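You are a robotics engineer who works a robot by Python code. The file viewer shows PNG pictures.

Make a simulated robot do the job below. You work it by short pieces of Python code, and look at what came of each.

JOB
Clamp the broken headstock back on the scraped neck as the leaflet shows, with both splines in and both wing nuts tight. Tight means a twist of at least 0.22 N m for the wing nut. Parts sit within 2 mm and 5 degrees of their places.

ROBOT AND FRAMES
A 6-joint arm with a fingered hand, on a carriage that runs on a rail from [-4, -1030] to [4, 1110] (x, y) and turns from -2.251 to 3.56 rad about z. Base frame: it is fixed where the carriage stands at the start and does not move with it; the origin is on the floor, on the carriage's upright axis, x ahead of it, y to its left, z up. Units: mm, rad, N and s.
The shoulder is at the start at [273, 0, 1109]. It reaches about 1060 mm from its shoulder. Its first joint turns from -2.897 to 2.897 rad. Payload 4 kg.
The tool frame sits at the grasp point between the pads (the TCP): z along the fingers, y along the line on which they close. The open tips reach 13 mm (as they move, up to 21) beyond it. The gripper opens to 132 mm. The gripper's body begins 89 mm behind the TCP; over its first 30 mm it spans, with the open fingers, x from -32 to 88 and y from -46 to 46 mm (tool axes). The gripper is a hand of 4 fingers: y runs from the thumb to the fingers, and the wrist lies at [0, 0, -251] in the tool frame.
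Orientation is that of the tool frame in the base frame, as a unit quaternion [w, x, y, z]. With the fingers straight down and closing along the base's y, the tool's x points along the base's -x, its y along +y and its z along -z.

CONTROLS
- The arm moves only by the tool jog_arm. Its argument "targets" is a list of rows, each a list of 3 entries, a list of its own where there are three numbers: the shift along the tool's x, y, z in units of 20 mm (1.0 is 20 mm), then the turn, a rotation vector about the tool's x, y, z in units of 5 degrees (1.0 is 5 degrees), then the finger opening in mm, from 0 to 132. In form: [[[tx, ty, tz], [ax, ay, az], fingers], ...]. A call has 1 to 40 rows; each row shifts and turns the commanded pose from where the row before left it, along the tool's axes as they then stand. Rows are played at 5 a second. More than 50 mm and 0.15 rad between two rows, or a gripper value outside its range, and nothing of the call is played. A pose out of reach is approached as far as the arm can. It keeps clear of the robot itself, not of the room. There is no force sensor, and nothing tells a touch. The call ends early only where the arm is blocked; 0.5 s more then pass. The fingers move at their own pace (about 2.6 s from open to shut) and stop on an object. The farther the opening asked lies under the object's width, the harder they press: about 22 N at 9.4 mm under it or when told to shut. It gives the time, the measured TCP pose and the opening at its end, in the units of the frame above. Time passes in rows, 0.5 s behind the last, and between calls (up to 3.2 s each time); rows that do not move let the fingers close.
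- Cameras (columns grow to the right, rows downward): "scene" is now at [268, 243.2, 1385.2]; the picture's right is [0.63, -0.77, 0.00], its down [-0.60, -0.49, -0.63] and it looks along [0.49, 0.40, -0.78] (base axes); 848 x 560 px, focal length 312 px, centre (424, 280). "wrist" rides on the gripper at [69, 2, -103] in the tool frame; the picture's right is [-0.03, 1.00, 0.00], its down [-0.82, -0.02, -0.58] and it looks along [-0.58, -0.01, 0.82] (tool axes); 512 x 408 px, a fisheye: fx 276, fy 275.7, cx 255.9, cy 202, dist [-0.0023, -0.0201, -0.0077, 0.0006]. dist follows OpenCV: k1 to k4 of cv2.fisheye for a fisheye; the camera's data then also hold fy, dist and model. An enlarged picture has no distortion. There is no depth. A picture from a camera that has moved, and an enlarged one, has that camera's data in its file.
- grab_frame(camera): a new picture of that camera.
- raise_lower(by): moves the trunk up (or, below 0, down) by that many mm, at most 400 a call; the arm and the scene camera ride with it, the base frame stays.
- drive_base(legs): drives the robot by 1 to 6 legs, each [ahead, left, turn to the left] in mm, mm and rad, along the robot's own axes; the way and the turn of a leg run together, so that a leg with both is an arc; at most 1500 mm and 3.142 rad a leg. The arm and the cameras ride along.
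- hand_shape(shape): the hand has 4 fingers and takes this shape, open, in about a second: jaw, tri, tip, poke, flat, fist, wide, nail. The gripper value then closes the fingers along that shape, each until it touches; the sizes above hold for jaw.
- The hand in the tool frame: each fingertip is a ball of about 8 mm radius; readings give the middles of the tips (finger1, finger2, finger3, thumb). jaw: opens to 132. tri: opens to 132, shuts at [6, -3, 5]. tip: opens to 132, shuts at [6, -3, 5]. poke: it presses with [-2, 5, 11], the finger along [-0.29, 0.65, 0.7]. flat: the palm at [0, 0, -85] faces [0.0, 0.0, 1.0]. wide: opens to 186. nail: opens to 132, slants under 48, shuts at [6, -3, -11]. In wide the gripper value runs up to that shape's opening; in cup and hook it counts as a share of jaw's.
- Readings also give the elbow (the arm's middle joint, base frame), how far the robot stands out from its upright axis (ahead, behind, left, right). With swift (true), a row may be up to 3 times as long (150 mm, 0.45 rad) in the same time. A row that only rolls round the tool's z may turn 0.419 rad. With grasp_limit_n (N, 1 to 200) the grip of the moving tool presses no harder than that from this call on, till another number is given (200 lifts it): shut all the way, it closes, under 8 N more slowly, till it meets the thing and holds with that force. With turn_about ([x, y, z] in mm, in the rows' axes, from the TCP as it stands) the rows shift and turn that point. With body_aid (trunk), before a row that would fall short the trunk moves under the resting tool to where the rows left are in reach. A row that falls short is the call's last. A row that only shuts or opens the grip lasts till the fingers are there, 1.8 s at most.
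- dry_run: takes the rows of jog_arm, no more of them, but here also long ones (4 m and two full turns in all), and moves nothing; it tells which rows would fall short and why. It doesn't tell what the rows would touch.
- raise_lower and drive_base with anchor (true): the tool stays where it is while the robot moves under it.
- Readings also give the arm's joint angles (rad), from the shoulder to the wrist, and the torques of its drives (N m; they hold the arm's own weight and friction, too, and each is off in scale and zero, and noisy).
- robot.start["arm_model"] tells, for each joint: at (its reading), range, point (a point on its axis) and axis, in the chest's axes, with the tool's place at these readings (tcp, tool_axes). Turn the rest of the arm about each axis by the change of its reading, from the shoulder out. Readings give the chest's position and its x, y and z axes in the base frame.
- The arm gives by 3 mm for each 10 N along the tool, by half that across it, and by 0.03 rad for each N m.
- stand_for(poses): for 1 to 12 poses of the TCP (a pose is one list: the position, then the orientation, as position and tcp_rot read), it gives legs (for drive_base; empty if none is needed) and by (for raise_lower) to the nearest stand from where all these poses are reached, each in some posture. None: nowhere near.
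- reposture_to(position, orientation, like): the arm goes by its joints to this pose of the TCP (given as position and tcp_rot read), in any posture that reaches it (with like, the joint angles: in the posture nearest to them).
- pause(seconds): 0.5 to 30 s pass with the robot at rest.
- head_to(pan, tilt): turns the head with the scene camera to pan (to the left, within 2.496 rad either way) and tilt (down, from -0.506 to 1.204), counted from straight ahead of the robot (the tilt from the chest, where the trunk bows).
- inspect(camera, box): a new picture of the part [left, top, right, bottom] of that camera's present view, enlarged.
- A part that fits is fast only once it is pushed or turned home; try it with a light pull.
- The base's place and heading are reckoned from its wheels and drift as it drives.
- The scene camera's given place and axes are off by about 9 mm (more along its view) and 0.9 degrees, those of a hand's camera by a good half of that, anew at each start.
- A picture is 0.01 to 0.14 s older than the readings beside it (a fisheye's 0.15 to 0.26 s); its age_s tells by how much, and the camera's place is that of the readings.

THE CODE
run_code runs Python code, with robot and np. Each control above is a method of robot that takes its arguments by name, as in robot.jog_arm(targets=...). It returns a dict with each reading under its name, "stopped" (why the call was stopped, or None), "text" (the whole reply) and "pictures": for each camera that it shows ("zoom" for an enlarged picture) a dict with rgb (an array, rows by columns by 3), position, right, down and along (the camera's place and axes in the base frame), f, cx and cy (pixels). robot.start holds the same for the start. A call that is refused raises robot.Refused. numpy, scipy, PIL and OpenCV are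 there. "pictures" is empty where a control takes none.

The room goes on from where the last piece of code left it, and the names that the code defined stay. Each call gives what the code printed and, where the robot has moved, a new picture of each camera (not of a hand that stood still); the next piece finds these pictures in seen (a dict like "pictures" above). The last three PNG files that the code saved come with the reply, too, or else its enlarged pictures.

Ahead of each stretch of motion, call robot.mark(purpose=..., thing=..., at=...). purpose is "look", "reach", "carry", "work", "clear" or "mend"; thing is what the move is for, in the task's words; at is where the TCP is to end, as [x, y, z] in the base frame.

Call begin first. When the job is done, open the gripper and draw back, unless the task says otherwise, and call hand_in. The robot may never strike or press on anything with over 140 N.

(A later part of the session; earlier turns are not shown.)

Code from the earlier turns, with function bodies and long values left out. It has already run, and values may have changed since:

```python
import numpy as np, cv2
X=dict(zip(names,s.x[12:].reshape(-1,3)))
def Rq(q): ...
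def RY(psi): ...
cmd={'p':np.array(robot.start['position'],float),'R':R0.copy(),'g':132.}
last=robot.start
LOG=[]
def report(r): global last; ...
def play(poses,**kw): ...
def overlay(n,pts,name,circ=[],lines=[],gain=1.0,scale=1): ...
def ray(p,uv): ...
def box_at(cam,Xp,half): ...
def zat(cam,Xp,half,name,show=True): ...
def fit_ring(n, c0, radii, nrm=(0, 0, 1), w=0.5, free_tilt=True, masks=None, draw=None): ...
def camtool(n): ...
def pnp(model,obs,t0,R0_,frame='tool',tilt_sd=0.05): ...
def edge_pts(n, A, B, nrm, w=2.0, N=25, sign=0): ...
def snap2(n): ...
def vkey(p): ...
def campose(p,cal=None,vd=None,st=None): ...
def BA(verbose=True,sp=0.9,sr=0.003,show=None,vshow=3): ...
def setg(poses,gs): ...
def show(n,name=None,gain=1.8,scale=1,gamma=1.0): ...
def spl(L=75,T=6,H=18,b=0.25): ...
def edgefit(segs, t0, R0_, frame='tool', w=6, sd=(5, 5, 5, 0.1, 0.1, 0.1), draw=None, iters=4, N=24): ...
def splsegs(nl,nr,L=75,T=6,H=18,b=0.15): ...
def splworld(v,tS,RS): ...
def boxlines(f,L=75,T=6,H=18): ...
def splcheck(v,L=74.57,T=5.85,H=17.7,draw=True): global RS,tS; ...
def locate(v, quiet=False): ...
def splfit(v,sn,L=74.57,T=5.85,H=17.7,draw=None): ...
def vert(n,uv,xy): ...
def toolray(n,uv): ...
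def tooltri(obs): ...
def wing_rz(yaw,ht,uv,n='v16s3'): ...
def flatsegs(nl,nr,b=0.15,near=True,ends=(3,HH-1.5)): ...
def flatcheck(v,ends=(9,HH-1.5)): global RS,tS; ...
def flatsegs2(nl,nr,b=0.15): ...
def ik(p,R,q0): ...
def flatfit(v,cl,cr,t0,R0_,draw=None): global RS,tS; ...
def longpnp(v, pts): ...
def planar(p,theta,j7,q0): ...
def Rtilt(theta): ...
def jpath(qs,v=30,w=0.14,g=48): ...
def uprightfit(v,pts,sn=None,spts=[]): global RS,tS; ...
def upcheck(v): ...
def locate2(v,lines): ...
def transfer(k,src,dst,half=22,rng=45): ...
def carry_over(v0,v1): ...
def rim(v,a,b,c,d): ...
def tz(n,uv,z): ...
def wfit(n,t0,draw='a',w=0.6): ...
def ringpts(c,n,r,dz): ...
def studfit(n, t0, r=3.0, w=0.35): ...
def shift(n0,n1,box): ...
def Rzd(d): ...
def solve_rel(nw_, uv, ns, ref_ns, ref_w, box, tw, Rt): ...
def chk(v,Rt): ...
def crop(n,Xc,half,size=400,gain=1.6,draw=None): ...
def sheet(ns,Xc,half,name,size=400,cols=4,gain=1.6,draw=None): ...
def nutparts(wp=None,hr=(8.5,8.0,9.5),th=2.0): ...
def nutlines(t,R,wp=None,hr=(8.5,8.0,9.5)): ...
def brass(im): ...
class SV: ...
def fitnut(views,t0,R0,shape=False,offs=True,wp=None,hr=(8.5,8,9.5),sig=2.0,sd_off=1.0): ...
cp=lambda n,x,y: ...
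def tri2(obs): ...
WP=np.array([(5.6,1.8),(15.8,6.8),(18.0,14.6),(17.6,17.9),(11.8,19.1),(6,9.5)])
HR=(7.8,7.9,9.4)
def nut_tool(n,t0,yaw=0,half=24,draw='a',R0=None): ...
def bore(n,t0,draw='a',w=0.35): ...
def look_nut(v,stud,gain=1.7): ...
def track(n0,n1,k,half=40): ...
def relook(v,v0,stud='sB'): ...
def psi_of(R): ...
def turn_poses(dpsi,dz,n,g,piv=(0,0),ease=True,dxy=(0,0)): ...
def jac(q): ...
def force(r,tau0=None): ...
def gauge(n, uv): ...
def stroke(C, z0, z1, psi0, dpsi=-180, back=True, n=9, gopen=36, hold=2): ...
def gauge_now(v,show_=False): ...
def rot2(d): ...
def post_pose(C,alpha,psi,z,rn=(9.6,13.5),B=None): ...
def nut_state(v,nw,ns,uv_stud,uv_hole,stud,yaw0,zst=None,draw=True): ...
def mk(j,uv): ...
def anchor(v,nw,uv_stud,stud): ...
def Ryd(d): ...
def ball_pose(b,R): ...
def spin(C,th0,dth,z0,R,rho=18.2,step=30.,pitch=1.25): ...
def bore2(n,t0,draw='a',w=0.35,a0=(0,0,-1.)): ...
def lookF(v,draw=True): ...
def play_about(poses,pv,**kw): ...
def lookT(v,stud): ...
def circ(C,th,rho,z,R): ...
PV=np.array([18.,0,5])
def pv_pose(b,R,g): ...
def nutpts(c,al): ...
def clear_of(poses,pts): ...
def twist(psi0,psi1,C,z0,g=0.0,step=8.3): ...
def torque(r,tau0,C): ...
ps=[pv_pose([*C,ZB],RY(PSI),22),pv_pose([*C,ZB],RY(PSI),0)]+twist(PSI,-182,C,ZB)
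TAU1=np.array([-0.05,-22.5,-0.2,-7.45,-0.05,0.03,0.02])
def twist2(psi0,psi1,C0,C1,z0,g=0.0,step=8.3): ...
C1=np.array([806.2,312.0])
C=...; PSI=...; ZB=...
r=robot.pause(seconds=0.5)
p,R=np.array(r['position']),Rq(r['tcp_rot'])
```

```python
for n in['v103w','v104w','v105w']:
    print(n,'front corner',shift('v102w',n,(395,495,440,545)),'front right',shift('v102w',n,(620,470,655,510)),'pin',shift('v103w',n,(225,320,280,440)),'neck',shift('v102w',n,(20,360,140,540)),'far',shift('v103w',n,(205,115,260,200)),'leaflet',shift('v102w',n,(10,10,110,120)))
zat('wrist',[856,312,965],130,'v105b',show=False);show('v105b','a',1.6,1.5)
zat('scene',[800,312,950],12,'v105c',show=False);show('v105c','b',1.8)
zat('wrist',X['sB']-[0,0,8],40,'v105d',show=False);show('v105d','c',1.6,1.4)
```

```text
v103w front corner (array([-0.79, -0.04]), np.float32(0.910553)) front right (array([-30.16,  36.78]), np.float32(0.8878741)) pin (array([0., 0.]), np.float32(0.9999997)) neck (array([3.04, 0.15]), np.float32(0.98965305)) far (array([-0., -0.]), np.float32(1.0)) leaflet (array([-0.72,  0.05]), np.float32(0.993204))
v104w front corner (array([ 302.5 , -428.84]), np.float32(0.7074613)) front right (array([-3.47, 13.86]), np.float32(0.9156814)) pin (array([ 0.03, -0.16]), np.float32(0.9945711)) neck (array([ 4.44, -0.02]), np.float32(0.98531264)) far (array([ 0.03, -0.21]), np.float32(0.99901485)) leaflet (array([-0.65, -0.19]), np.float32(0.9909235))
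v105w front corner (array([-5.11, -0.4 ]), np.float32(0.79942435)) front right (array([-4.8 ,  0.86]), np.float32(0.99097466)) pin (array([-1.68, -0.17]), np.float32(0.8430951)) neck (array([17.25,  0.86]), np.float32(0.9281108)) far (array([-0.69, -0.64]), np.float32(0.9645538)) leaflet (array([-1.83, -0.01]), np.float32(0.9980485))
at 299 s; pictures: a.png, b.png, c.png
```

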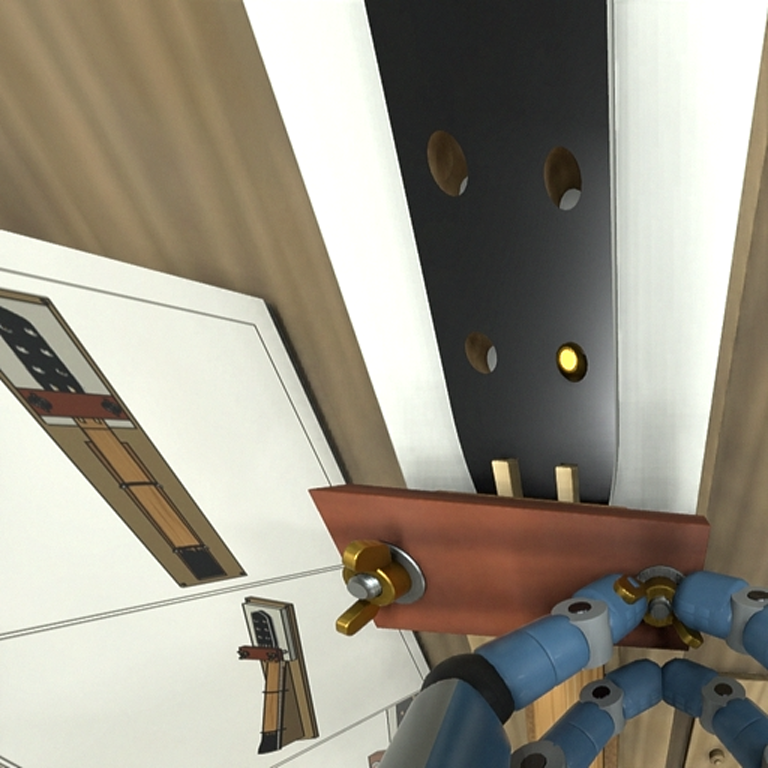

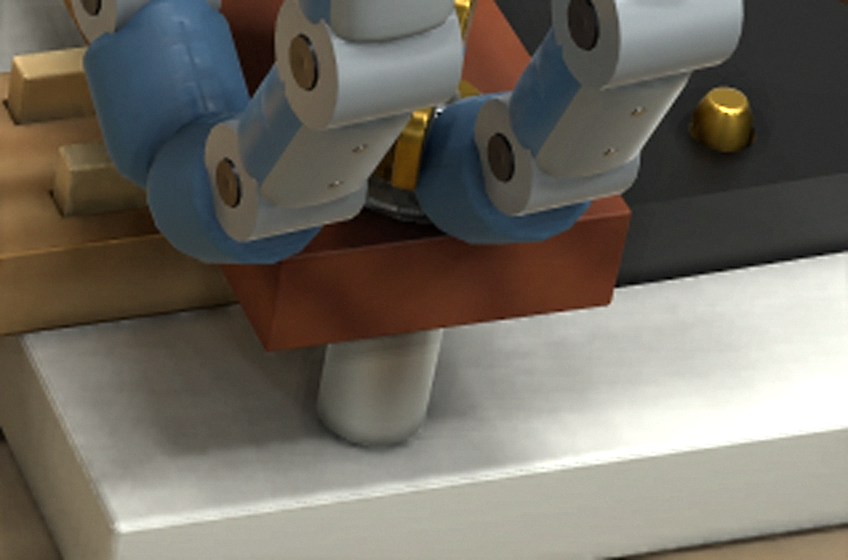

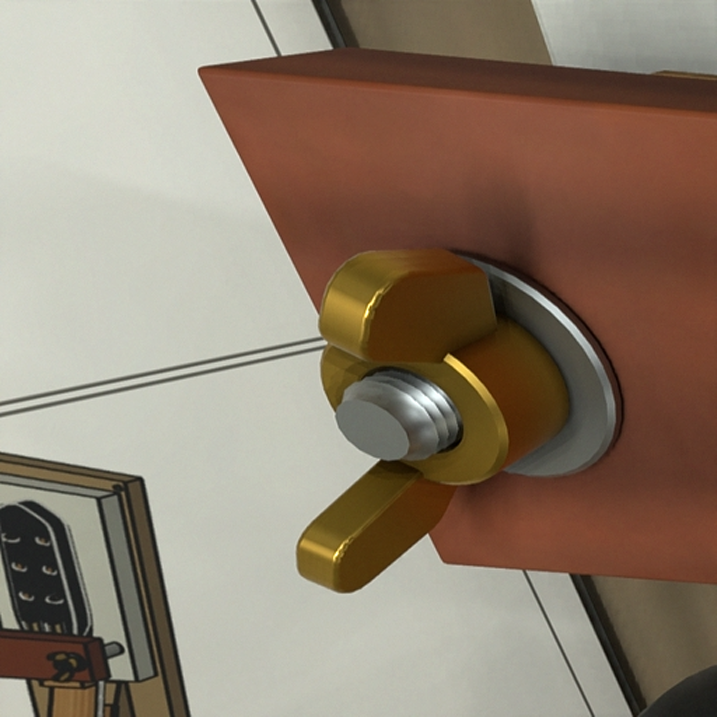

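```python
C=np.array([806.2,312.0]);ZB=978.0;PV=np.array([18.3,0,5])
P2=-77.0
def ctr_pose(psi,off,g,z): R=RY(psi);return (np.r_[C,z]-R@np.array([off,0,5.]),R,g)
def rollback(psi0,psi1,z,g=42.):
    out=[(cmd['p'].copy(),cmd['R'].copy(),g),ctr_pose(psi0+6,11,g,z),ctr_pose(psi0+14,0,g,z)]
    a,b=psi0+14,psi1-14;n=int(np.ceil((b-a)/23.5+0.8));wt=np.ones(n);wt[0]=wt[-1]=0.6
    out+=[ctr_pose(a+(b-a)*u,0,g,z) for u in np.cumsum(wt)/wt.sum()]
    return out+[ctr_pose(psi1-6,11,g,z),ctr_pose(psi1,PV[0],g-8,z)]
ps=rollback(PSI,P2,ZB)
sv=cmd['g'];cmd['g']=42.;print(len(ps),clear_of(ps,nutpts([806.4,312,967.45],-34)));cmd['g']=sv
robot.mark(purpose='reach',thing='front wing nut',at=[float(a) for a in ps[-1][0]])
r=play(ps);PSI=P2
p,R=np.array(r['position']),Rq(r['tcp_rot']);print('pv meas',p+R@PV,r['fingertips']);TAU2=np.array(r['joint torques'])
lookT('v106','sF')
overlay('v106a',[X['sF']],'b',lines=nutlines(np.array([806.4,312.0,967.45]),Rzd(-34),WP,HR),gain=1.8,scale=1.4)
```

```text
13 [np.float64(9.2), np.float64(7.8), np.float64(8.2), np.float64(10.4), np.float64(14.3), np.float64(13.1), np.float64(8.8), np.float64(8.4), np.float64(8.7), np.float64(8.6), np.float64(8.4), np.float64(6.1), np.float64(6.9)]
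t 303.5 stop None pos [810.8 296.9 983.6] err [0.48 2.73 0.6 ] roterr(deg) [ 0.11 -0.23  0.07] grip 33.5
  q [0.223, 0.517, 0.0, 1.794, 0.003, 0.826, -0.452] tau [0.29, -22.4, -0.09, -7.37, -0.09, -0.01, 0.04] chest [272.6, 417.8, 1107.5]
pv meas [806.68 314.74 978.62] [[17.7, 22.5, 3.3], [-18.2, 20.6, 4.1], [-19.2, -22.7, 4.4], [18.7, -23.2, 4.6]]
at 304 s; pictures: scene, wrist, a.png, b.png
```

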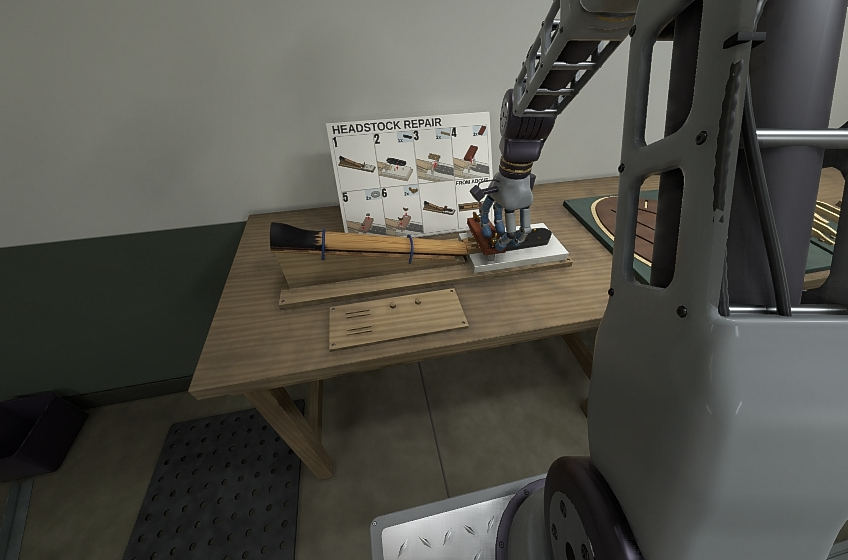

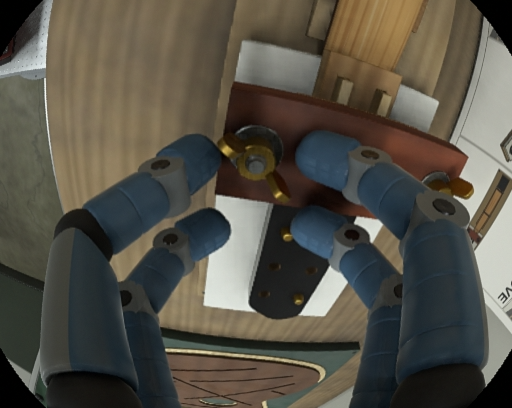

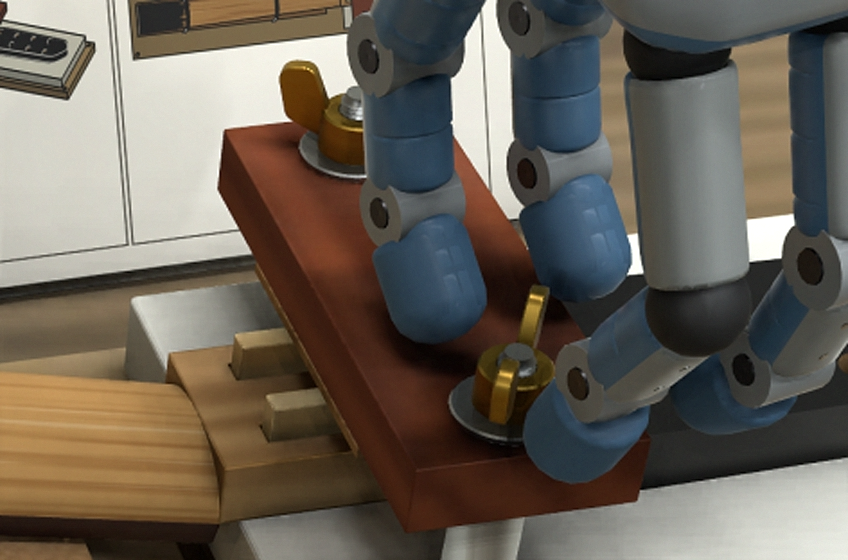

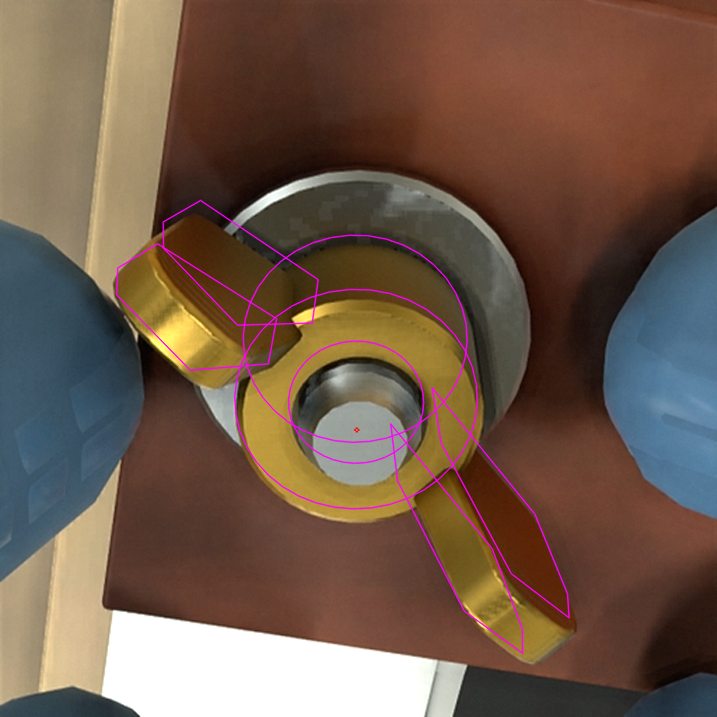

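```python
TAU1=np.array([0.0,-22.5,-0.15,-7.45,-0.05,0.03,0.02])
robot.mark(purpose='work',thing='front wing nut',at=[float(a) for a in pv_pose([*C,ZB],RY(-159),0)[0]])
pre=[(cmd['p'].copy(),cmd['R'].copy(),0.)]
for tgt in(-118,-159):
    r=play(pre+twist2(PSI,tgt,C,C,ZB));pre=[];ZB+=1.25*(tgt-PSI)/360;PSI=tgt
    M=torque(r,TAU1,C)
    if M<-0.12 or r['stopped']: break
r=robot.pause(seconds=0.5);report(r);torque(r,TAU1,C)
lookT('v107','sF');p,R=np.array(r['position']),Rq(r['tcp_rot']);print('pv meas',p+R@PV,PSI)
overlay('v107a',[X['sF']],'b',lines=nutlines(np.array([806.4,312.0,967.2]),Rzd(PSI+90-40),WP,HR),gain=1.8,scale=1.4)
```

```text
t 306.4 stop None pos [797.9 297.5 982.3] err [ 0.29  1.66 -0.56] roterr(deg) [-0.22  0.14  0.1 ] grip 8.1
  q [0.222, 0.497, 0.0, 1.831, -0.005, 0.813, 0.271] tau [-0.68, -22.91, -0.13, -6.47, 0.08, 0.68, -0.04] chest [272.7, 417.7, 1107.4]
F [-2.3  1.6  1.2] Mz tcp 0.066  about stud 0.019 tips [[18.1, 10.8, 4.4], [-17.5, 4.8, 4.3], [-17.9, -5.1, 4.3], [18.7, -12.8, 4.9]]
t 308.3 stop None pos [790.9 307.1 979.9] err [ 1.78  1.66 -2.82] roterr(deg) [-0.05 -0.36 -0.27] grip 7.8
  q [0.209, 0.476, 0.0, 1.869, -0.003, 0.787, 1.0] tau [-2.67, -21.06, -0.06, -4.43, 0.74, 2.0, -0.15] chest [272.8, 417.6, 1107.4]
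F [-6.4  6.4  0.4] Mz tcp 0.160  about stud 0.031 tips [[18.1, 10.8, 4.4], [-17.5, 4.8, 4.3], [-17.9, -5.1, 4.3], [17.8, -11.8, 3.7]]
t 308.8 stop None pos [790.9 307.3 979.9] err [ 1.78  1.86 -2.82] roterr(deg) [-0.28 -0.4  -0.27] grip 7.8
  q [0.209, 0.476, 0.0, 1.869, -0.005, 0.789, 1.004] tau [-2.34, -21.7, -0.01, -4.44, 0.67, 1.86, -0.07] chest [272.8, 417.6, 1107.4]
F [-6.2  5.7  0.8] Mz tcp 0.087  about stud -0.029 tips [[18.3, 12.9, 4.5], [-17.5, 4.8, 4.3], [-17.9, -5.1, 4.3], [17.8, -11.8, 3.7]]
pv meas [808.05 313.75 974.99] -159
at 309 s; pictures: scene, wrist, a.png, b.png
```

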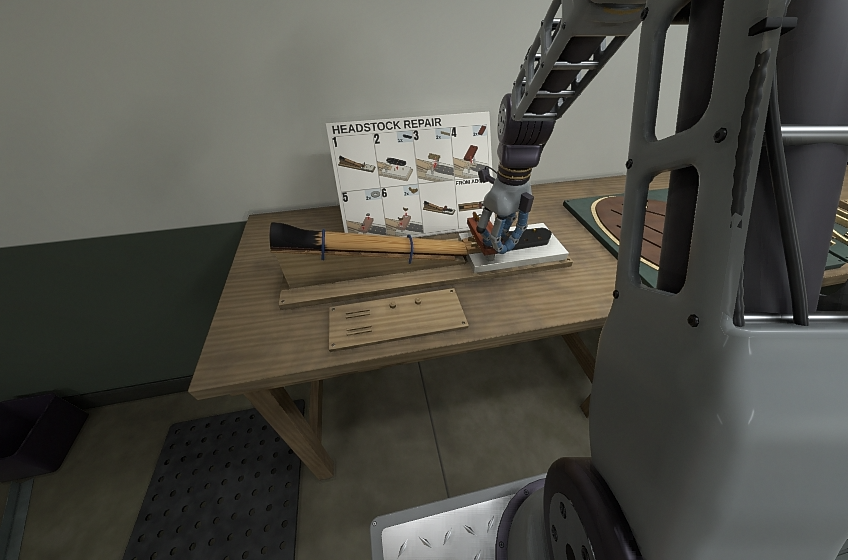

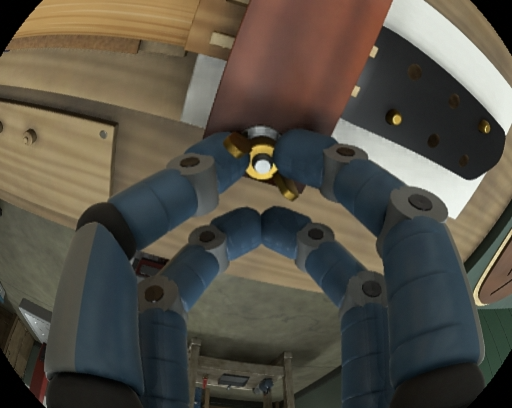

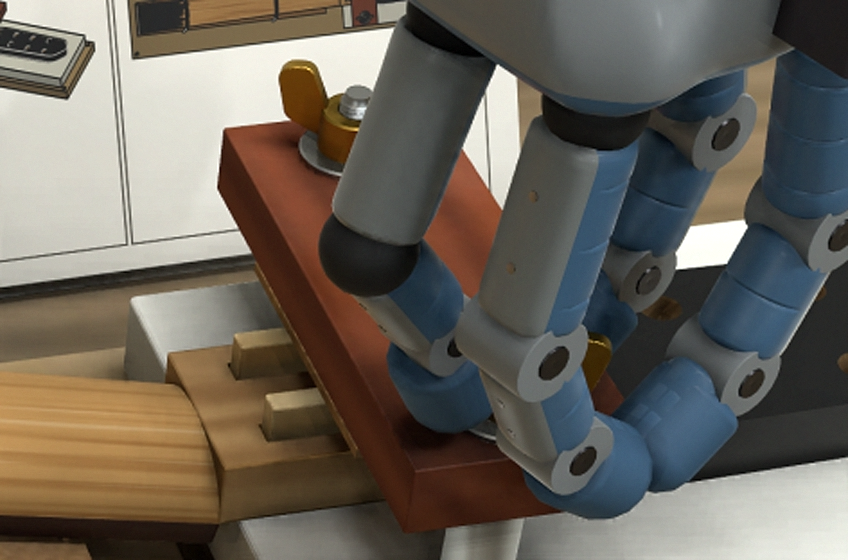

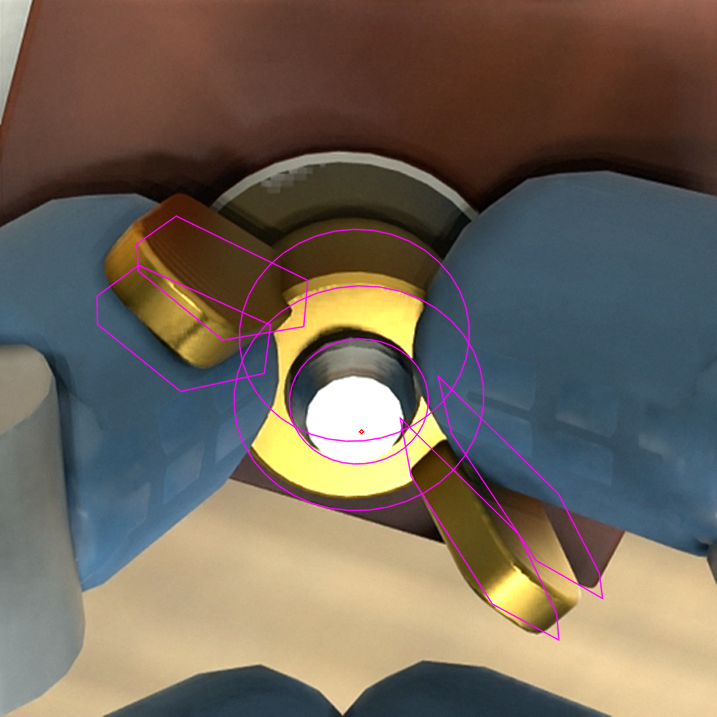

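```python
def barcheck(n,ref='v106w'):
    print(n,'front-left',*shift(ref,n,(395,500,440,545)),'leaflet',*shift(ref,n,(10,10,110,120)),'spline',*shift(ref,n,(225,320,280,440)),'far',*shift(ref,n,(205,115,260,200)))
barcheck('v107w');barcheck('v103w')
robot.mark(purpose='work',thing='front wing nut',at=[float(a) for a in pv_pose([*C,ZB],RY(-264),0)[0]])
F=force(last,TAU1);dz=1.2
for tgt in(-200,-232,-264):
    C1=C-0.2*F[:2]
    ps=twist2(PSI,tgt,C,C1,ZB);n=len(ps);ps=[(p+[0,0,dz*(i+1)/n],R,g) for i,(p,R,g) in enumerate(ps)]
    r=play(ps);ZB+=1.25*(tgt-PSI)/360+dz;PSI=tgt;C=C1;dz=0
    M=torque(r,TAU1,C);F=force(r,TAU1);print('   C',C,'pv',np.array(r['position'])+Rq(r['tcp_rot'])@PV)
    if M<-0.12 or r['stopped']: break
r=robot.pause(seconds=0.5);report(r);torque(r,TAU1,C)
lookT('v108','sF');p,R=np.array(r['position']),Rq(r['tcp_rot']);print('pv meas',p+R@PV,PSI);barcheck('v108w')
overlay('v108a',[X['sF']],'b',lines=nutlines(np.array([806.4,312.0,966.9]),Rzd(PSI+90-40),WP,HR),gain=1.8,scale=1.4)
```

```text
v107w front-left [-1.11 -0.05] 0.84282124 leaflet [-0.46 -0.35] 0.9833067 spline [-0.8  -0.23] 0.9375286 far [-0.33 -1.04] 0.995571
v103w front-left [2.99 0.38] 0.75426066 leaflet [-0.03 -0.09] 0.9980307 spline [0.09 0.08] 0.9374677 far [-0.5   0.38] 0.99194235
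t 310.4 stop None pos [792.2 317.7 983.4] err [ 1.97  0.58 -0.37] roterr(deg) [-0.29 -0.3  -0.04] grip 7.9
  q [0.192, 0.473, 0.0, 1.871, -0.003, 0.792, 1.733] tau [-1.79, -22.55, 0.01, -6.45, 0.69, 0.44, -0.01] chest [272.7, 417.6, 1107.4]
F [-1.   4.   0.1] Mz tcp 0.005  about stud -0.050 tips [[17.8, 11.2, 4.2], [-17.5, 4.8, 4.3], [-17.9, -5.1, 4.3], [17.8, -13.7, 4.4]]
   C [807.43 310.86] pv [809.42 311.41 978.52]
t 311.9 stop None pos [795.9 323.1 985.2] err [-0.46 -1.37  1.54] roterr(deg) [-0.21  0.1  -0.1 ] grip 7.3
  q [0.175, 0.478, 0.0, 1.855, -0.007, 0.808, 2.311] tau [-2.88, -20.81, -0.07, -7.2, 0.86, -0.29, -0.01] chest [272.4, 417.6, 1107.5]
F [ 2.2  4.9 -3.2] Mz tcp 0.037  about stud -0.049 tips [[18.1, 8.7, 4.3], [-17.5, 4.8, 4.3], [-17.9, -5.1, 4.3], [18.2, -13.6, 4.8]]
   C [807.62 310.05] pv [807.13 308.64 980.23]
t 313.4 stop None pos [803.5 329.1 985.7] err [-1.77  1.84  2.15] roterr(deg) [-0.42  0.22  0.16] grip 5.4
  q [0.162, 0.492, 0.0, 1.831, -0.01, 0.822, 2.88] tau [-1.71, -20.27, -0.12, -9.23, 0.4, -1.35, -0.01] chest [272.3, 417.7, 1107.6]
F [ 6.   1.9 -4.4] Mz tcp 0.045  about stud -0.082 tips [[18.2, 7.6, 3.6], [-17.5, 4.8, 4.3], [-17.9, -5.1, 4.3], [18.8, -8.4, 3.1]]
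   C [807.19 309.06] pv [805.45 310.87 980.83]
t 313.9 stop None pos [803.6 329.1 985.7] err [-1.67  1.84  2.15] roterr(deg) [-0.42  0.22  0.16] grip 5.3
  q [0.162, 0.492, 0.0, 1.831, -0.01, 0.822, 2.882] tau [-1.44, -20.61, -0.1, -8.91, 0.45, -1.44, 0.0] chest [272.3, 417.7, 1107.5]
F [ 6.2  1.7 -4.7] Mz tcp 0.015  about stud -0.115 tips [[18.2, 7.6, 3.6], [-17.5, 4.8, 4.3], [-17.9, -5.1, 4.3], [18.8, -8.4, 3.1]]
pv meas [805.55 310.87 980.83] -264
v108w front-left [-2.22  2.19] 0.84084886 leaflet [-0.65  0.34] 0.9844318 spline [-0.94  0.25] 0.93418723 far [-0.33 -0.85] 0.9836234
at 314 s; pictures: scene, wrist, a.png, b.png
```

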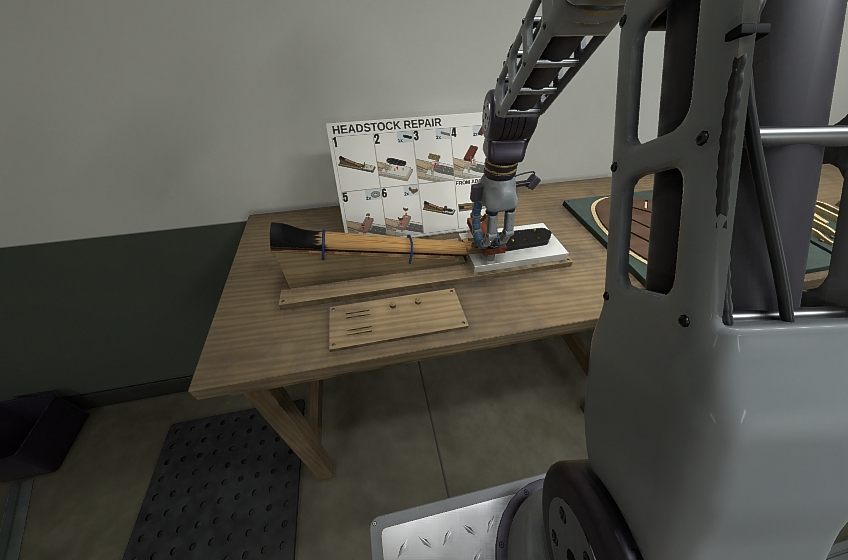

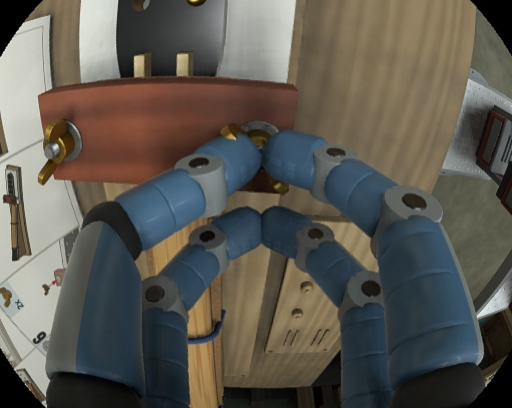

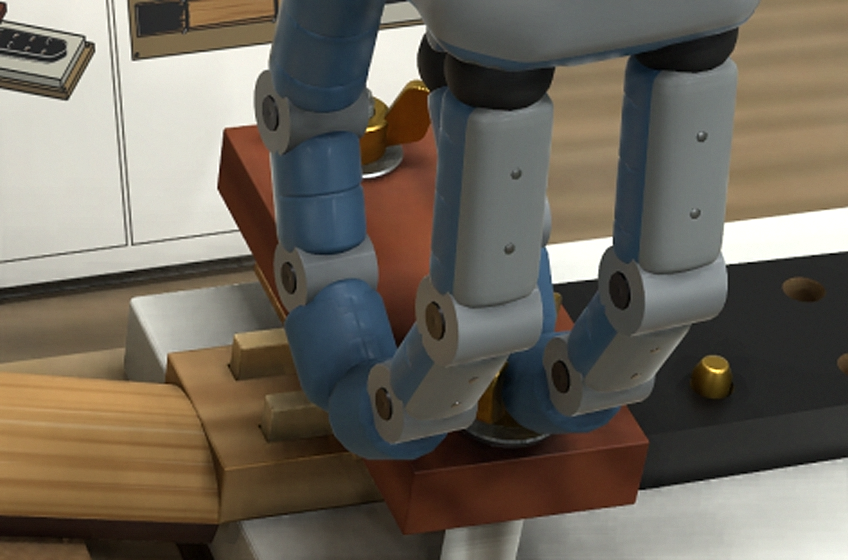

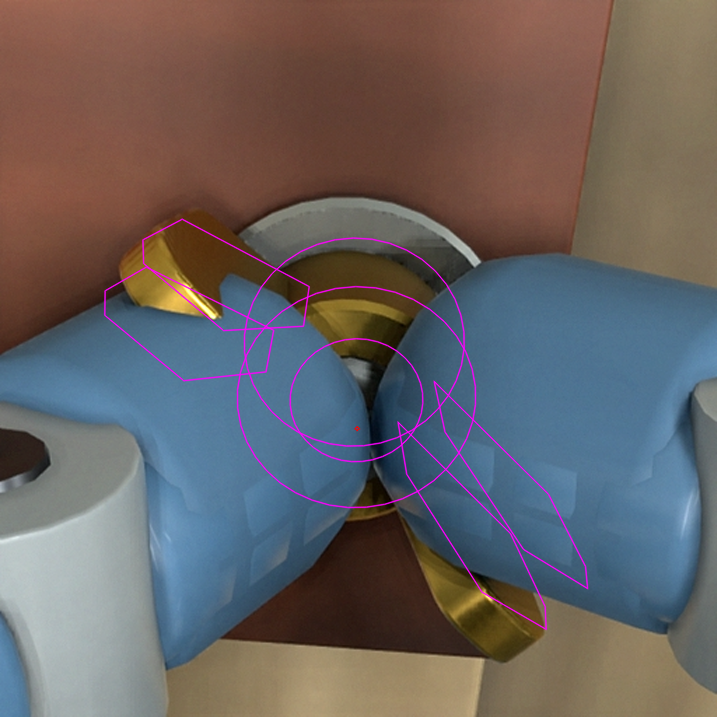

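```python
C=np.array([806.3,310.0]);ZB=976.2;P2=-85.0;GH=6.0
def twist3(psi0,psi1,C0,C1,z0,z1,g,step=8.3):
    d=psi1-psi0;n=int(np.ceil(abs(d)/step+1));wt=np.ones(n);wt[0]=wt[-1]=0.5;u=np.cumsum(wt)/wt.sum()
    return [pv_pose([*(C0+(C1-C0)*a),z0+(z1-z0)*a],RY(psi0+d*a),g) for a in u]
ps=rollback(PSI,P2,978.0);ps[-1]=ctr_pose(P2,PV[0],34.,ZB)
robot.mark(purpose='reach',thing='front wing nut',at=[float(a) for a in ps[-1][0]])
r=play(ps);PSI=P2;print('pv',np.array(r['position'])+Rq(r['tcp_rot'])@PV)
robot.mark(purpose='work',thing='front wing nut',at=[float(a) for a in pv_pose([*C,ZB],RY(-184),0)[0]])
pre=[(cmd['p'].copy(),cmd['R'].copy(),GH)]
for tgt in(-134.5,-184):
    z1=ZB+1.25*(tgt-PSI)/360
    r=play(pre+twist3(PSI,tgt,C,C,ZB,z1,GH));pre=[];ZB=z1;PSI=tgt
    M=torque(r,TAU1,C);print('   pv',np.array(r['position'])+Rq(r['tcp_rot'])@PV)
    if M<-0.17 or r['stopped']: break
r=robot.pause(seconds=0.5);report(r);torque(r,TAU1,C)
lookT('v109','sF');p,R=np.array(r['position']),Rq(r['tcp_rot']);print('pv meas',p+R@PV,PSI);barcheck('v109w')
overlay('v109a',[X['sF']],'b',lines=nutlines(np.array([806.4,312.0,966.5]),Rzd(PSI+90-40),WP,HR),gain=1.8,scale=1.4)
```

```text
t 317.6 stop None pos [808.7 292.  982.6] err [0.81 0.23 1.4 ] roterr(deg) [-0.31 -0.34  0.11] grip 34.2
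  q [0.229, 0.515, 0.0, 1.799, -0.005, 0.822, -0.312] tau [-0.6, -23.13, -0.12, -7.78, -0.1, 0.01, 0.02] chest [272.6, 417.8, 1107.5]
pv [807.1  310.2  977.49]
t 320.5 stop None pos [794.9 298.  981.7] err [1.43 1.05 0.67] roterr(deg) [-0.21 -0.09  0.04] grip 11.2
  q [0.225, 0.489, 0.0, 1.85, -0.002, 0.801, 0.553] tau [-0.63, -21.51, -0.26, -7.25, 0.35, -0.25, 0.07] chest [272.5, 417.8, 1107.5]
F [ 1.4  1.3 -2.3] Mz tcp -0.071  about stud -0.069 tips [[18.1, 12.2, 4.1], [-18.3, 5.9, 1.9], [-17.9, -4.1, 2.1], [17.1, -12.9, 5.4]]
   pv [807.73 311.04 976.67]
t 322.4 stop None pos [787.1 312.3 980.9] err [-0.94  1.02  0.04] roterr(deg) [-0.11  0.12 -0.01] grip 10.8
  q [0.201, 0.475, 0.0, 1.876, -0.003, 0.792, 1.443] tau [0.58, -20.52, -0.12, -6.62, -0.11, 0.08, 0.12] chest [272.5, 417.8, 1107.5]
F [-0.3 -0.8 -3.3] Mz tcp -0.105  about stud -0.089 tips [[18.1, 12.2, 4.1], [-18.3, 5.9, 1.9], [-18.2, -6.6, 1.7], [17.9, -12.6, 5.4]]
   pv [805.34 311.01 975.86]
t 322.9 stop None pos [787.2 312.3 980.8] err [-0.84  1.02 -0.06] roterr(deg) [-0.11  0.12 -0.01] grip 10.8
  q [0.201, 0.475, 0.0, 1.876, -0.003, 0.792, 1.443] tau [0.56, -20.56, -0.01, -6.73, -0.13, 0.03, 0.14] chest [272.6, 417.8, 1107.5]
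F [-0.1 -0.9 -3.2] Mz tcp -0.118  about stud -0.101 tips [[18.1, 12.2, 4.1], [-18.3, 5.9, 1.9], [-18.2, -6.6, 1.7], [17.9, -12.6, 5.4]]
pv meas [805.44 311.01 975.76] -184
v109w front-left [-1.58  2.07] 0.7601941 leaflet [-0.04 -0.  ] 0.99956053 spline [-0.35 -0.1 ] 0.94388014 far [ 0.61 -1.73] 0.99359083
at 323 s; pictures: scene, wrist, a.png, b.png
```

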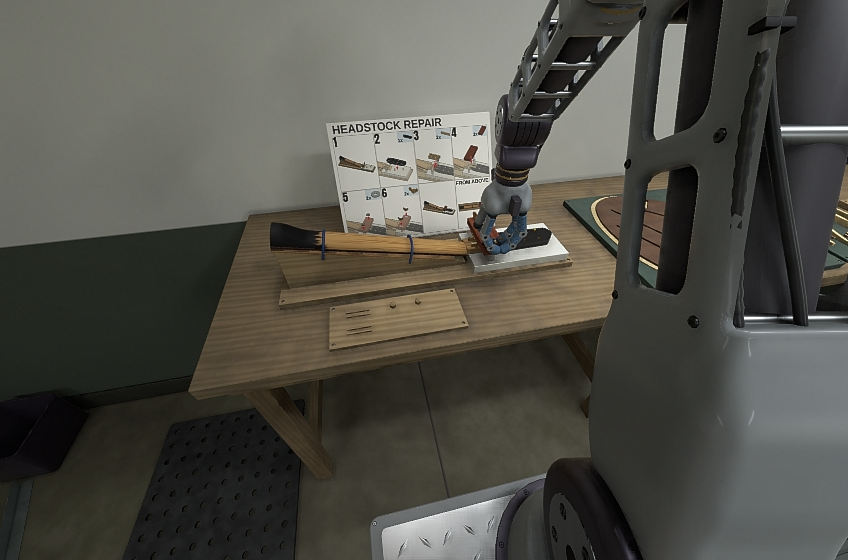

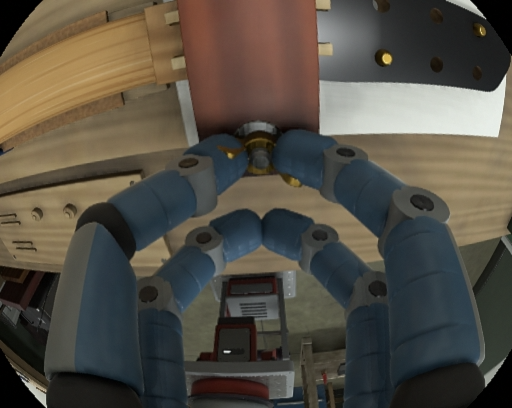

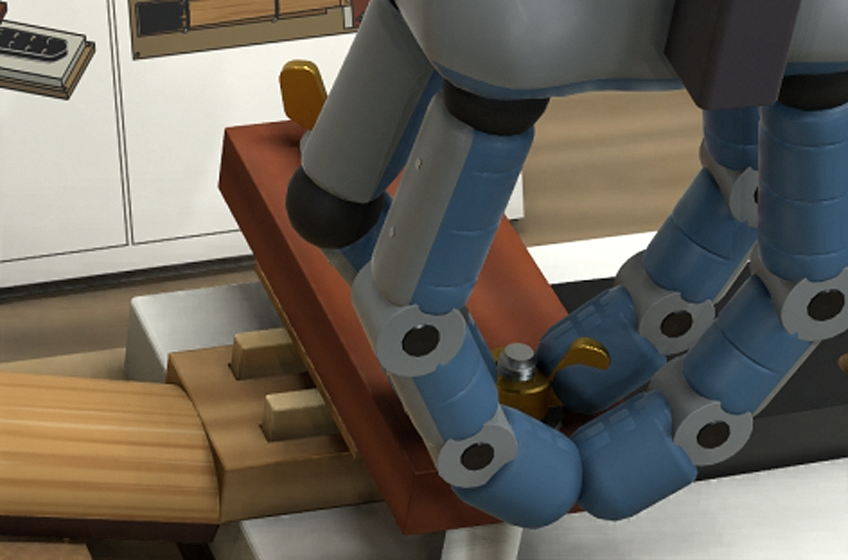

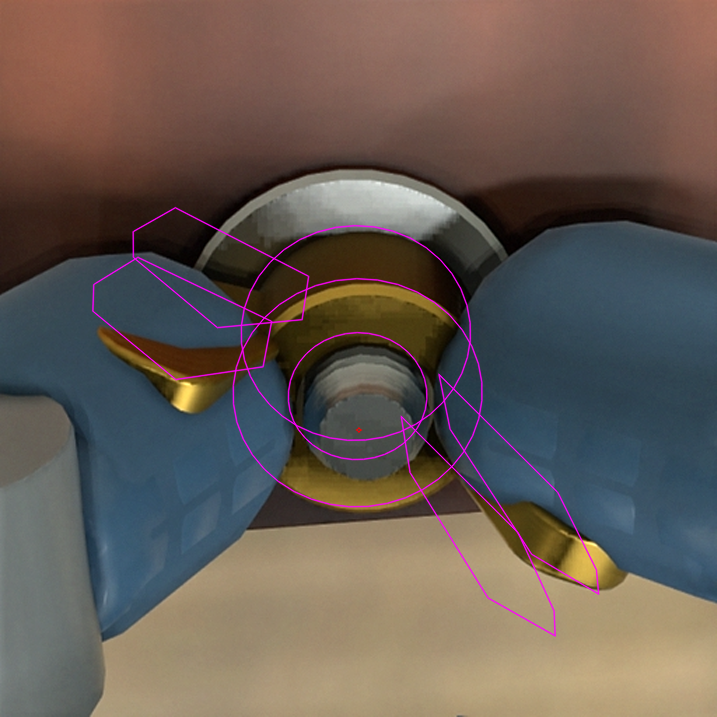

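```python
for nm,rel in(('a',27),('b',21)):
    overlay('v109a',[X['sF']],nm,lines=nutlines(np.array([806.2,311.8,966.5]),Rzd(PSI+90-rel),WP,HR),gain=1.8,scale=1.4)
zat('scene',X['sF']-[0,0,6],10,'v109c',show=False)
overlay('v109c',[X['sF']],'c',lines=nutlines(np.array([806.4,312,966.5]),Rzd(PSI+90-24),WP,HR),gain=1.8,scale=1.2)
for l in LOG:
    if l['t']<290 and l['grip_width']<26: print(l['t'],l['shape'],l['grip_width'],l['fingertips'],l['joint torques'][6])
```

```text
, -10.6], [-18.7, 11.5, -13.0], [-18.4, -11.3, -13.0], [18.0, -15.8, -10.8]] 0.04
12.9 nail 13.2 [[17.5, 16.1, -9.6], [-18.7, 11.5, -13.0], [-18.4, -11.3, -13.0], [18.0, -15.8, -10.8]] 0.0
34.4 jaw 24.7 [[19.2, 16.6, 4.1], [-18.2, 15.6, 3.9], [-17.8, -16.4, 3.8], [18.5, -19.0, 4.4]] -0.04
37.0 jaw 25.3 [[18.2, 21.2, 4.8], [-18.2, 19.4, 5.6], [-18.9, -20.9, 5.2], [18.0, -19.7, 5.2]] -0.04
38.6 jaw 25.3 [[18.2, 21.2, 4.8], [-18.2, 19.4, 5.6], [-18.9, -20.9, 5.2], [18.0, -19.7, 5.2]] 0.0
40.5 jaw 19.6 [[18.7, 18.2, 4.9], [-17.8, 17.8, 5.0], [-17.7, -18.9, 5.3], [18.5, -17.4, 5.0]] -0.01
116.6 nail 24.9 [[17.8, 19.1, -11.3], [-18.7, 18.5, -11.2], [-18.2, -17.7, -10.9], [17.6, -19.9, -10.8]] -0.03
117.9 nail 1.2 [[18.0, 10.1, -10.8], [-18.0, 5.8, -10.4], [-18.4, -6.8, -10.1], [18.5, -9.4, -11.4]] 0.01
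120.9 nail 11.3 [[17.9, 15.0, -11.4], [-18.8, 8.1, -9.7], [-18.3, -8.9, -11.0], [18.2, -18.6, -12.2]] 0.03
122.2 nail 8.0 [[17.4, 15.9, -10.1], [-17.0, 6.6, -11.9], [-17.9, -5.4, -11.8], [17.9, -15.5, -9.5]] 0.02
125.2 nail 8.0 [[17.4, 15.9, -10.1], [-17.0, 6.6, -11.9], [-17.9, -5.4, -11.8], [17.9, -15.5, -9.5]] 0.01
125.7 nail 8.0 [[17.4, 15.9, -10.1], [-17.0, 6.6, -11.9], [-17.9, -5.4, -11.8], [17.9, -15.5, -9.5]] 0.01
127.2 nail 8.0 [[17.4, 15.9, -10.1], [-17.0, 6.6, -11.9], [-17.9, -5.4, -11.8], [17.9, -15.5, -9.5]] 0.01
128.6 nail 7.9 [[17.4, 15.9, -10.1], [-17.0, 6.6, -11.9], [-17.9, -5.4, -11.8], [17.9, -15.5, -9.5]] -0.02
138.0 nail 13.3 [[17.8, 14.9, -11.5], [-17.9, 8.9, -10.7], [-17.4, -9.1, -11.3], [17.6, -17.9, -12.0]] 0.01
139.3 nail 7.5 [[17.3, 14.8, -10.0], [-17.9, 6.7, -10.9], [-18.0, -5.2, -12.3], [17.7, -16.6, -9.6]] -0.06
142.7 nail 7.5 [[17.3, 14.8, -10.0], [-17.9, 6.7, -10.9], [-17.4, -5.9, -10.4], [17.7, -16.6, -9.6]] -0.02
143.2 nail 7.5 [[17.3, 14.8, -10.0], [-17.9, 6.7, -10.9], [-17.4, -5.9, -10.4], [17.7, -16.6, -9.6]] 0.04
146.1 nail 3.4 [[18.3, 10.0, -11.5], [-17.9, 6.7, -10.9], [-17.4, -5.9, -10.4], [18.7, -10.9, -12.3]] 0.02
147.3 nail 1.2 [[18.1, 9.0, -11.2], [-18.5, 4.8, -10.6], [-18.3, -5.6, -10.5], [17.6, -11.1, -11.3]] -0.01
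149.8 nail 0.2 [[17.7, 8.1, -11.0], [-18.0, 5.2, -9.7], [-18.3, -5.6, -10.5], [18.1, -9.8, -11.2]] -0.01
151.9 nail 0.2 [[18.3, 6.6, -11.4], [-18.2, 5.5, -9.5], [-18.3, -5.6, -10.5], [18.0, -8.1, -12.8]] -0.04
155.0 nail 0.2 [[18.3, 6.6, -11.4], [-18.2, 5.5, -9.5], [-18.3, -5.6, -10.5], [18.0, -8.1, -12.8]] 0.09
156.4 nail 9.4 [[17.9, 12.5, -11.9], [-18.4, 11.5, -9.4], [-17.7, -12.7, -9.7], [18.2, -12.0, -12.0]] 0.06
161.3 nail 14.4 [[18.0, 15.6, -10.6], [-17.5, 11.5, -11.2], [-18.2, -11.3, -10.8], [19.3, -17.8, -11.1]] 0.02
162.6 nail 0.0 [[17.3, 6.9, -9.8], [-17.8, 6.4, -10.3], [-18.2, -5.7, -10.1], [19.2, -7.3, -11.3]] -0.05
166.2 nail 12.6 [[18.3, 16.6, -11.2], [-17.0, 7.3, -11.9], [-18.0, -8.8, -10.2], [18.5, -19.3, -11.5]] 0.04
168.1 nail 7.6 [[17.8, 15.6, -10.6], [-17.9, 5.8, -12.3], [-17.6, -6.0, -12.1], [18.1, -15.6, -9.8]] 0.03
170.8 nail 7.4 [[17.8, 15.6, -10.6], [-17.9, 5.8, -12.3], [-17.6, -6.0, -12.1], [18.1, -15.6, -9.8]] 0.04
171.3 nail 7.4 [[17.8, 15.6, -10.6], [-17.9, 5.8, -12.3], [-17.6, -6.0, -12.1], [18.1, -15.6, -9.8]] -0.03
172.3 nail 7.4 [[17.8, 15.6, -10.6], [-17.9, 5.8, -12.3], [-17.6, -6.0, -12.1], [18.1, -15.6, -9.8]] -0.03
172.8 nail 7.4 [[17.8, 15.6, -10.6], [-17.9, 5.8, -12.3], [-17.6, -6.0, -12.1], [18.1, -15.6, -9.8]] -0.01
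174.0 nail 7.4 [[17.8, 15.6, -10.6], [-17.9, 5.8, -12.3], [-17.6, -6.0, -12.1], [18.1, -15.6, -9.8]] 0.03
174.5 nail 7.4 [[17.8, 15.6, -10.6], [-17.9, 5.8, -12.3], [-17.6, -6.0, -12.1], [18.1, -15.6, -9.8]] -0.01
175.5 nail 7.8 [[17.8, 15.6, -10.6], [-17.9, 5.8, -12.3], [-17.6, -6.0, -12.1], [18.1, -15.6, -9.8]] -0.01
176.0 nail 7.8 [[17.8, 15.6, -10.6], [-17.9, 5.8, -12.3], [-17.6, -6.0, -12.1], [18.1, -15.6, -9.8]] 0.01
177.6 nail 7.7 [[17.8, 15.6, -10.6], [-17.9, 5.8, -12.3], [-17.6, -6.0, -12.1], [17.7, -15.7, -10.3]] 0.02
178.1 nail 7.7 [[17.8, 15.6, -10.6], [-17.9, 5.8, -12.3], [-17.6, -6.0, -12.1], [17.7, -15.7, -10.3]] 0.01
180.1 nail 7.9 [[17.8, 15.6, -10.6], [-17.9, 5.8, -12.3], [-17.6, -6.0, -12.1], [18.0, -16.0, -9.9]] 0.04
188.4 jaw 25.1 [[18.6, 21.3, 4.8], [-18.6, 20.9, 4.9], [-18.4, -21.9, 5.5], [18.3, -21.3, 6.0]] -0.07
188.9 jaw 25.1 [[18.6, 21.3, 4.8], [-18.6, 20.9, 4.9], [-18.4, -21.9, 5.5], [18.3, -21.3, 6.0]] 0.0
190.5 jaw 25.1 [[18.6, 21.3, 4.8], [-18.6, 20.9, 4.9], [-18.4, -21.9, 5.5], [18.3, -21.3, 6.0]] -0.01
191.0 jaw 25.1 [[18.6, 21.3, 4.8], [-18.6, 20.9, 4.9], [-18.4, -21.9, 5.5], [18.3, -21.3, 6.0]] 0.0
193.1 jaw 0.0 [[17.5, 6.8, 5.5], [-18.2, 7.2, 4.2], [-17.5, -7.4, 4.8], [18.1, -6.9, 5.4]] 0.01
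194.3 jaw 0.0 [[18.8, 7.8, 4.7], [-18.2, 7.2, 4.2], [-17.5, -7.4, 4.8], [19.2, -7.3, 5.4]] 0.06
199.3 jaw 0.0 [[18.6, 7.4, 4.8], [-17.3, 7.0, 5.0], [-18.2, -7.4, 4.6], [18.3, -6.1, 5.2]] 0.05
199.8 jaw 0.0 [[18.6, 7.4, 4.8], [-17.3, 7.0, 5.0], [-18.2, -7.4, 4.6], [18.3, -6.1, 5.2]] 0.0
201.0 jaw 0.0 [[18.6, 7.4, 4.8], [-17.3, 7.0, 5.0], [-18.2, -7.4, 4.6], [18.3, -6.1, 5.2]] -0.03
201.5 jaw 0.0 [[18.6, 7.4, 4.8], [-17.3, 7.0, 5.0], [-18.2, -7.4, 4.6], [18.3, -6.1, 5.2]] 0.01
202.9 jaw 0.0 [[18.6, 7.4, 4.8], [-17.3, 7.0, 5.0], [-18.2, -7.4, 4.6], [18.1, -5.7, 5.1]] -0.02
203.4 jaw 0.0 [[18.6, 7.4, 4.8], [-17.3, 7.0, 5.0], [-18.2, -7.4, 4.6], [18.1, -5.7, 5.1]] 0.0
204.1 jaw 0.0 [[18.6, 7.4, 4.8], [-17.3, 7.0, 5.0], [-18.2, -7.4, 4.6], [18.1, -5.7, 5.1]] 0.03
204.6 jaw 0.0 [[18.6, 7.4, 4.8], [-17.3, 7.0, 5.0], [-18.2, -7.4, 4.6], [18.1, -5.7, 5.1]] 0.01
205.6 jaw 0.0 [[18.6, 7.4, 4.8], [-17.3, 7.0, 5.0], [-18.2, -7.4, 4.6], [18.1, -5.7, 5.1]] 0.05
206.1 jaw 0.0 [[18.6, 7.4, 4.8], [-17.3, 7.0, 5.0], [-18.2, -7.4, 4.6], [18.1, -5.7, 5.1]] 0.02
207.0 jaw 0.0 [[18.6, 7.4, 4.8], [-17.3, 7.0, 5.0], [-18.2, -7.4, 4.6], [18.1, -5.7, 5.1]] 0.07
207.5 jaw 0.0 [[18.6, 7.4, 4.8], [-17.3, 7.0, 5.0], [-18.2, -7.4, 4.6], [18.1, -5.7, 5.1]] 0.03
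208.2 jaw 0.0 [[18.6, 7.4, 4.8], [-17.3, 7.0, 5.0], [-18.2, -7.4, 4.6], [18.1, -5.7, 5.1]] 0.04
208.7 jaw 0.0 [[18.6, 7.4, 4.8], [-17.3, 7.0, 5.0], [-18.2, -7.4, 4.6], [18.1, -5.7, 5.1]] 0.03
211.3 jaw 0.0 [[18.6, 7.4, 4.8], [-18.5, 7.6, 4.5], [-18.8, -6.1, 4.8], [18.1, -5.7, 5.1]] 0.06
213.4 jaw 0.0 [[18.6, 7.4, 4.8], [-18.0, 7.0, 4.3], [-18.8, -6.1, 4.8], [19.8, -6.7, 5.6]] 0.07
220.1 jaw 0.1 [[17.9, 5.9, 6.2], [-18.0, 7.5, 7.5], [-17.9, -5.0, 6.7], [19.1, -8.2, 6.6]] 0.01
225.3 jaw 0.1 [[17.4, 9.4, 5.6], [-17.6, 1.4, 3.2], [-17.7, -9.1, 5.9], [18.5, -2.0, 3.7]] 0.08
230.5 jaw 0.1 [[18.0, 12.5, 4.1], [-18.2, 5.8, 3.5], [-17.0, -4.6, 5.0], [18.5, -2.0, 3.7]] 0.09
253.3 jaw 24.4 [[17.7, 20.0, 4.6], [-17.4, 20.5, 4.7], [-17.4, -20.4, 4.6], [18.1, -19.4, 4.2]] 0.04
253.8 jaw 24.4 [[17.7, 20.0, 4.6], [-17.4, 20.5, 4.7], [-17.4, -20.4, 4.6], [18.1, -19.4, 4.2]] 0.02
255.4 jaw 24.4 [[17.7, 20.0, 4.6], [-17.4, 20.5, 4.7], [-17.4, -20.4, 4.6], [18.1, -19.4, 4.2]] -0.03
255.9 jaw 24.4 [[17.7, 20.0, 4.6], [-17.4, 20.5, 4.7], [-17.4, -20.4, 4.6], [18.1, -19.4, 4.2]] 0.02
257.4 jaw 0.5 [[18.0, 7.0, 4.9], [-17.5, 5.5, 3.8], [-18.6, -5.1, 3.3], [17.2, -8.0, 5.5]] -0.04
258.6 jaw 0.9 [[18.6, 6.5, 5.2], [-17.5, 5.5, 3.8], [-18.0, -4.1, 5.0], [19.0, -7.1, 4.4]] 0.04
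265.7 jaw 1.0 [[18.6, 6.5, 5.2], [-17.5, 5.5, 3.8], [-18.0, -4.1, 5.0], [18.5, -6.6, 3.6]] 0.06
266.2 jaw 1.0 [[18.6, 6.5, 5.2], [-17.5, 5.5, 3.8], [-18.0, -4.1, 5.0], [18.5, -6.6, 3.6]] 0.02
267.5 jaw 1.0 [[18.6, 6.5, 5.2], [-17.5, 5.5, 3.8], [-18.0, -4.1, 5.0], [18.5, -6.6, 3.6]] -0.02
268.0 jaw 1.0 [[18.6, 6.5, 5.2], [-17.5, 5.5, 3.8], [-18.0, -4.1, 5.0], [18.5, -6.6, 3.6]] -0.01
269.5 jaw 1.0 [[18.6, 6.5, 5.2], [-17.5, 5.5, 3.8], [-18.0, -4.1, 5.0], [18.5, -6.6, 3.6]] -0.01
270.0 jaw 1.0 [[18.6, 6.5, 5.2], [-17.5, 5.5, 3.8], [-18.0, -4.1, 5.0], [18.5, -6.6, 3.6]] -0.02
272.1 jaw 0.9 [[17.5, 7.0, 5.0], [-17.5, 5.5, 3.8], [-18.0, -4.1, 5.0], [18.5, -6.6, 3.6]] 0.01
272.6 jaw 0.9 [[17.5, 7.0, 5.0], [-17.5, 5.5, 3.8], [-18.0, -4.1, 5.0], [18.5, -6.6, 3.6]] -0.03
276.6 jaw 0.9 [[17.5, 7.0, 5.0], [-17.5, 5.5, 3.8], [-18.0, -4.1, 5.0], [18.5, -6.6, 3.6]] -0.13
at 323 s; pictures: a.png, b.png, c.png
```

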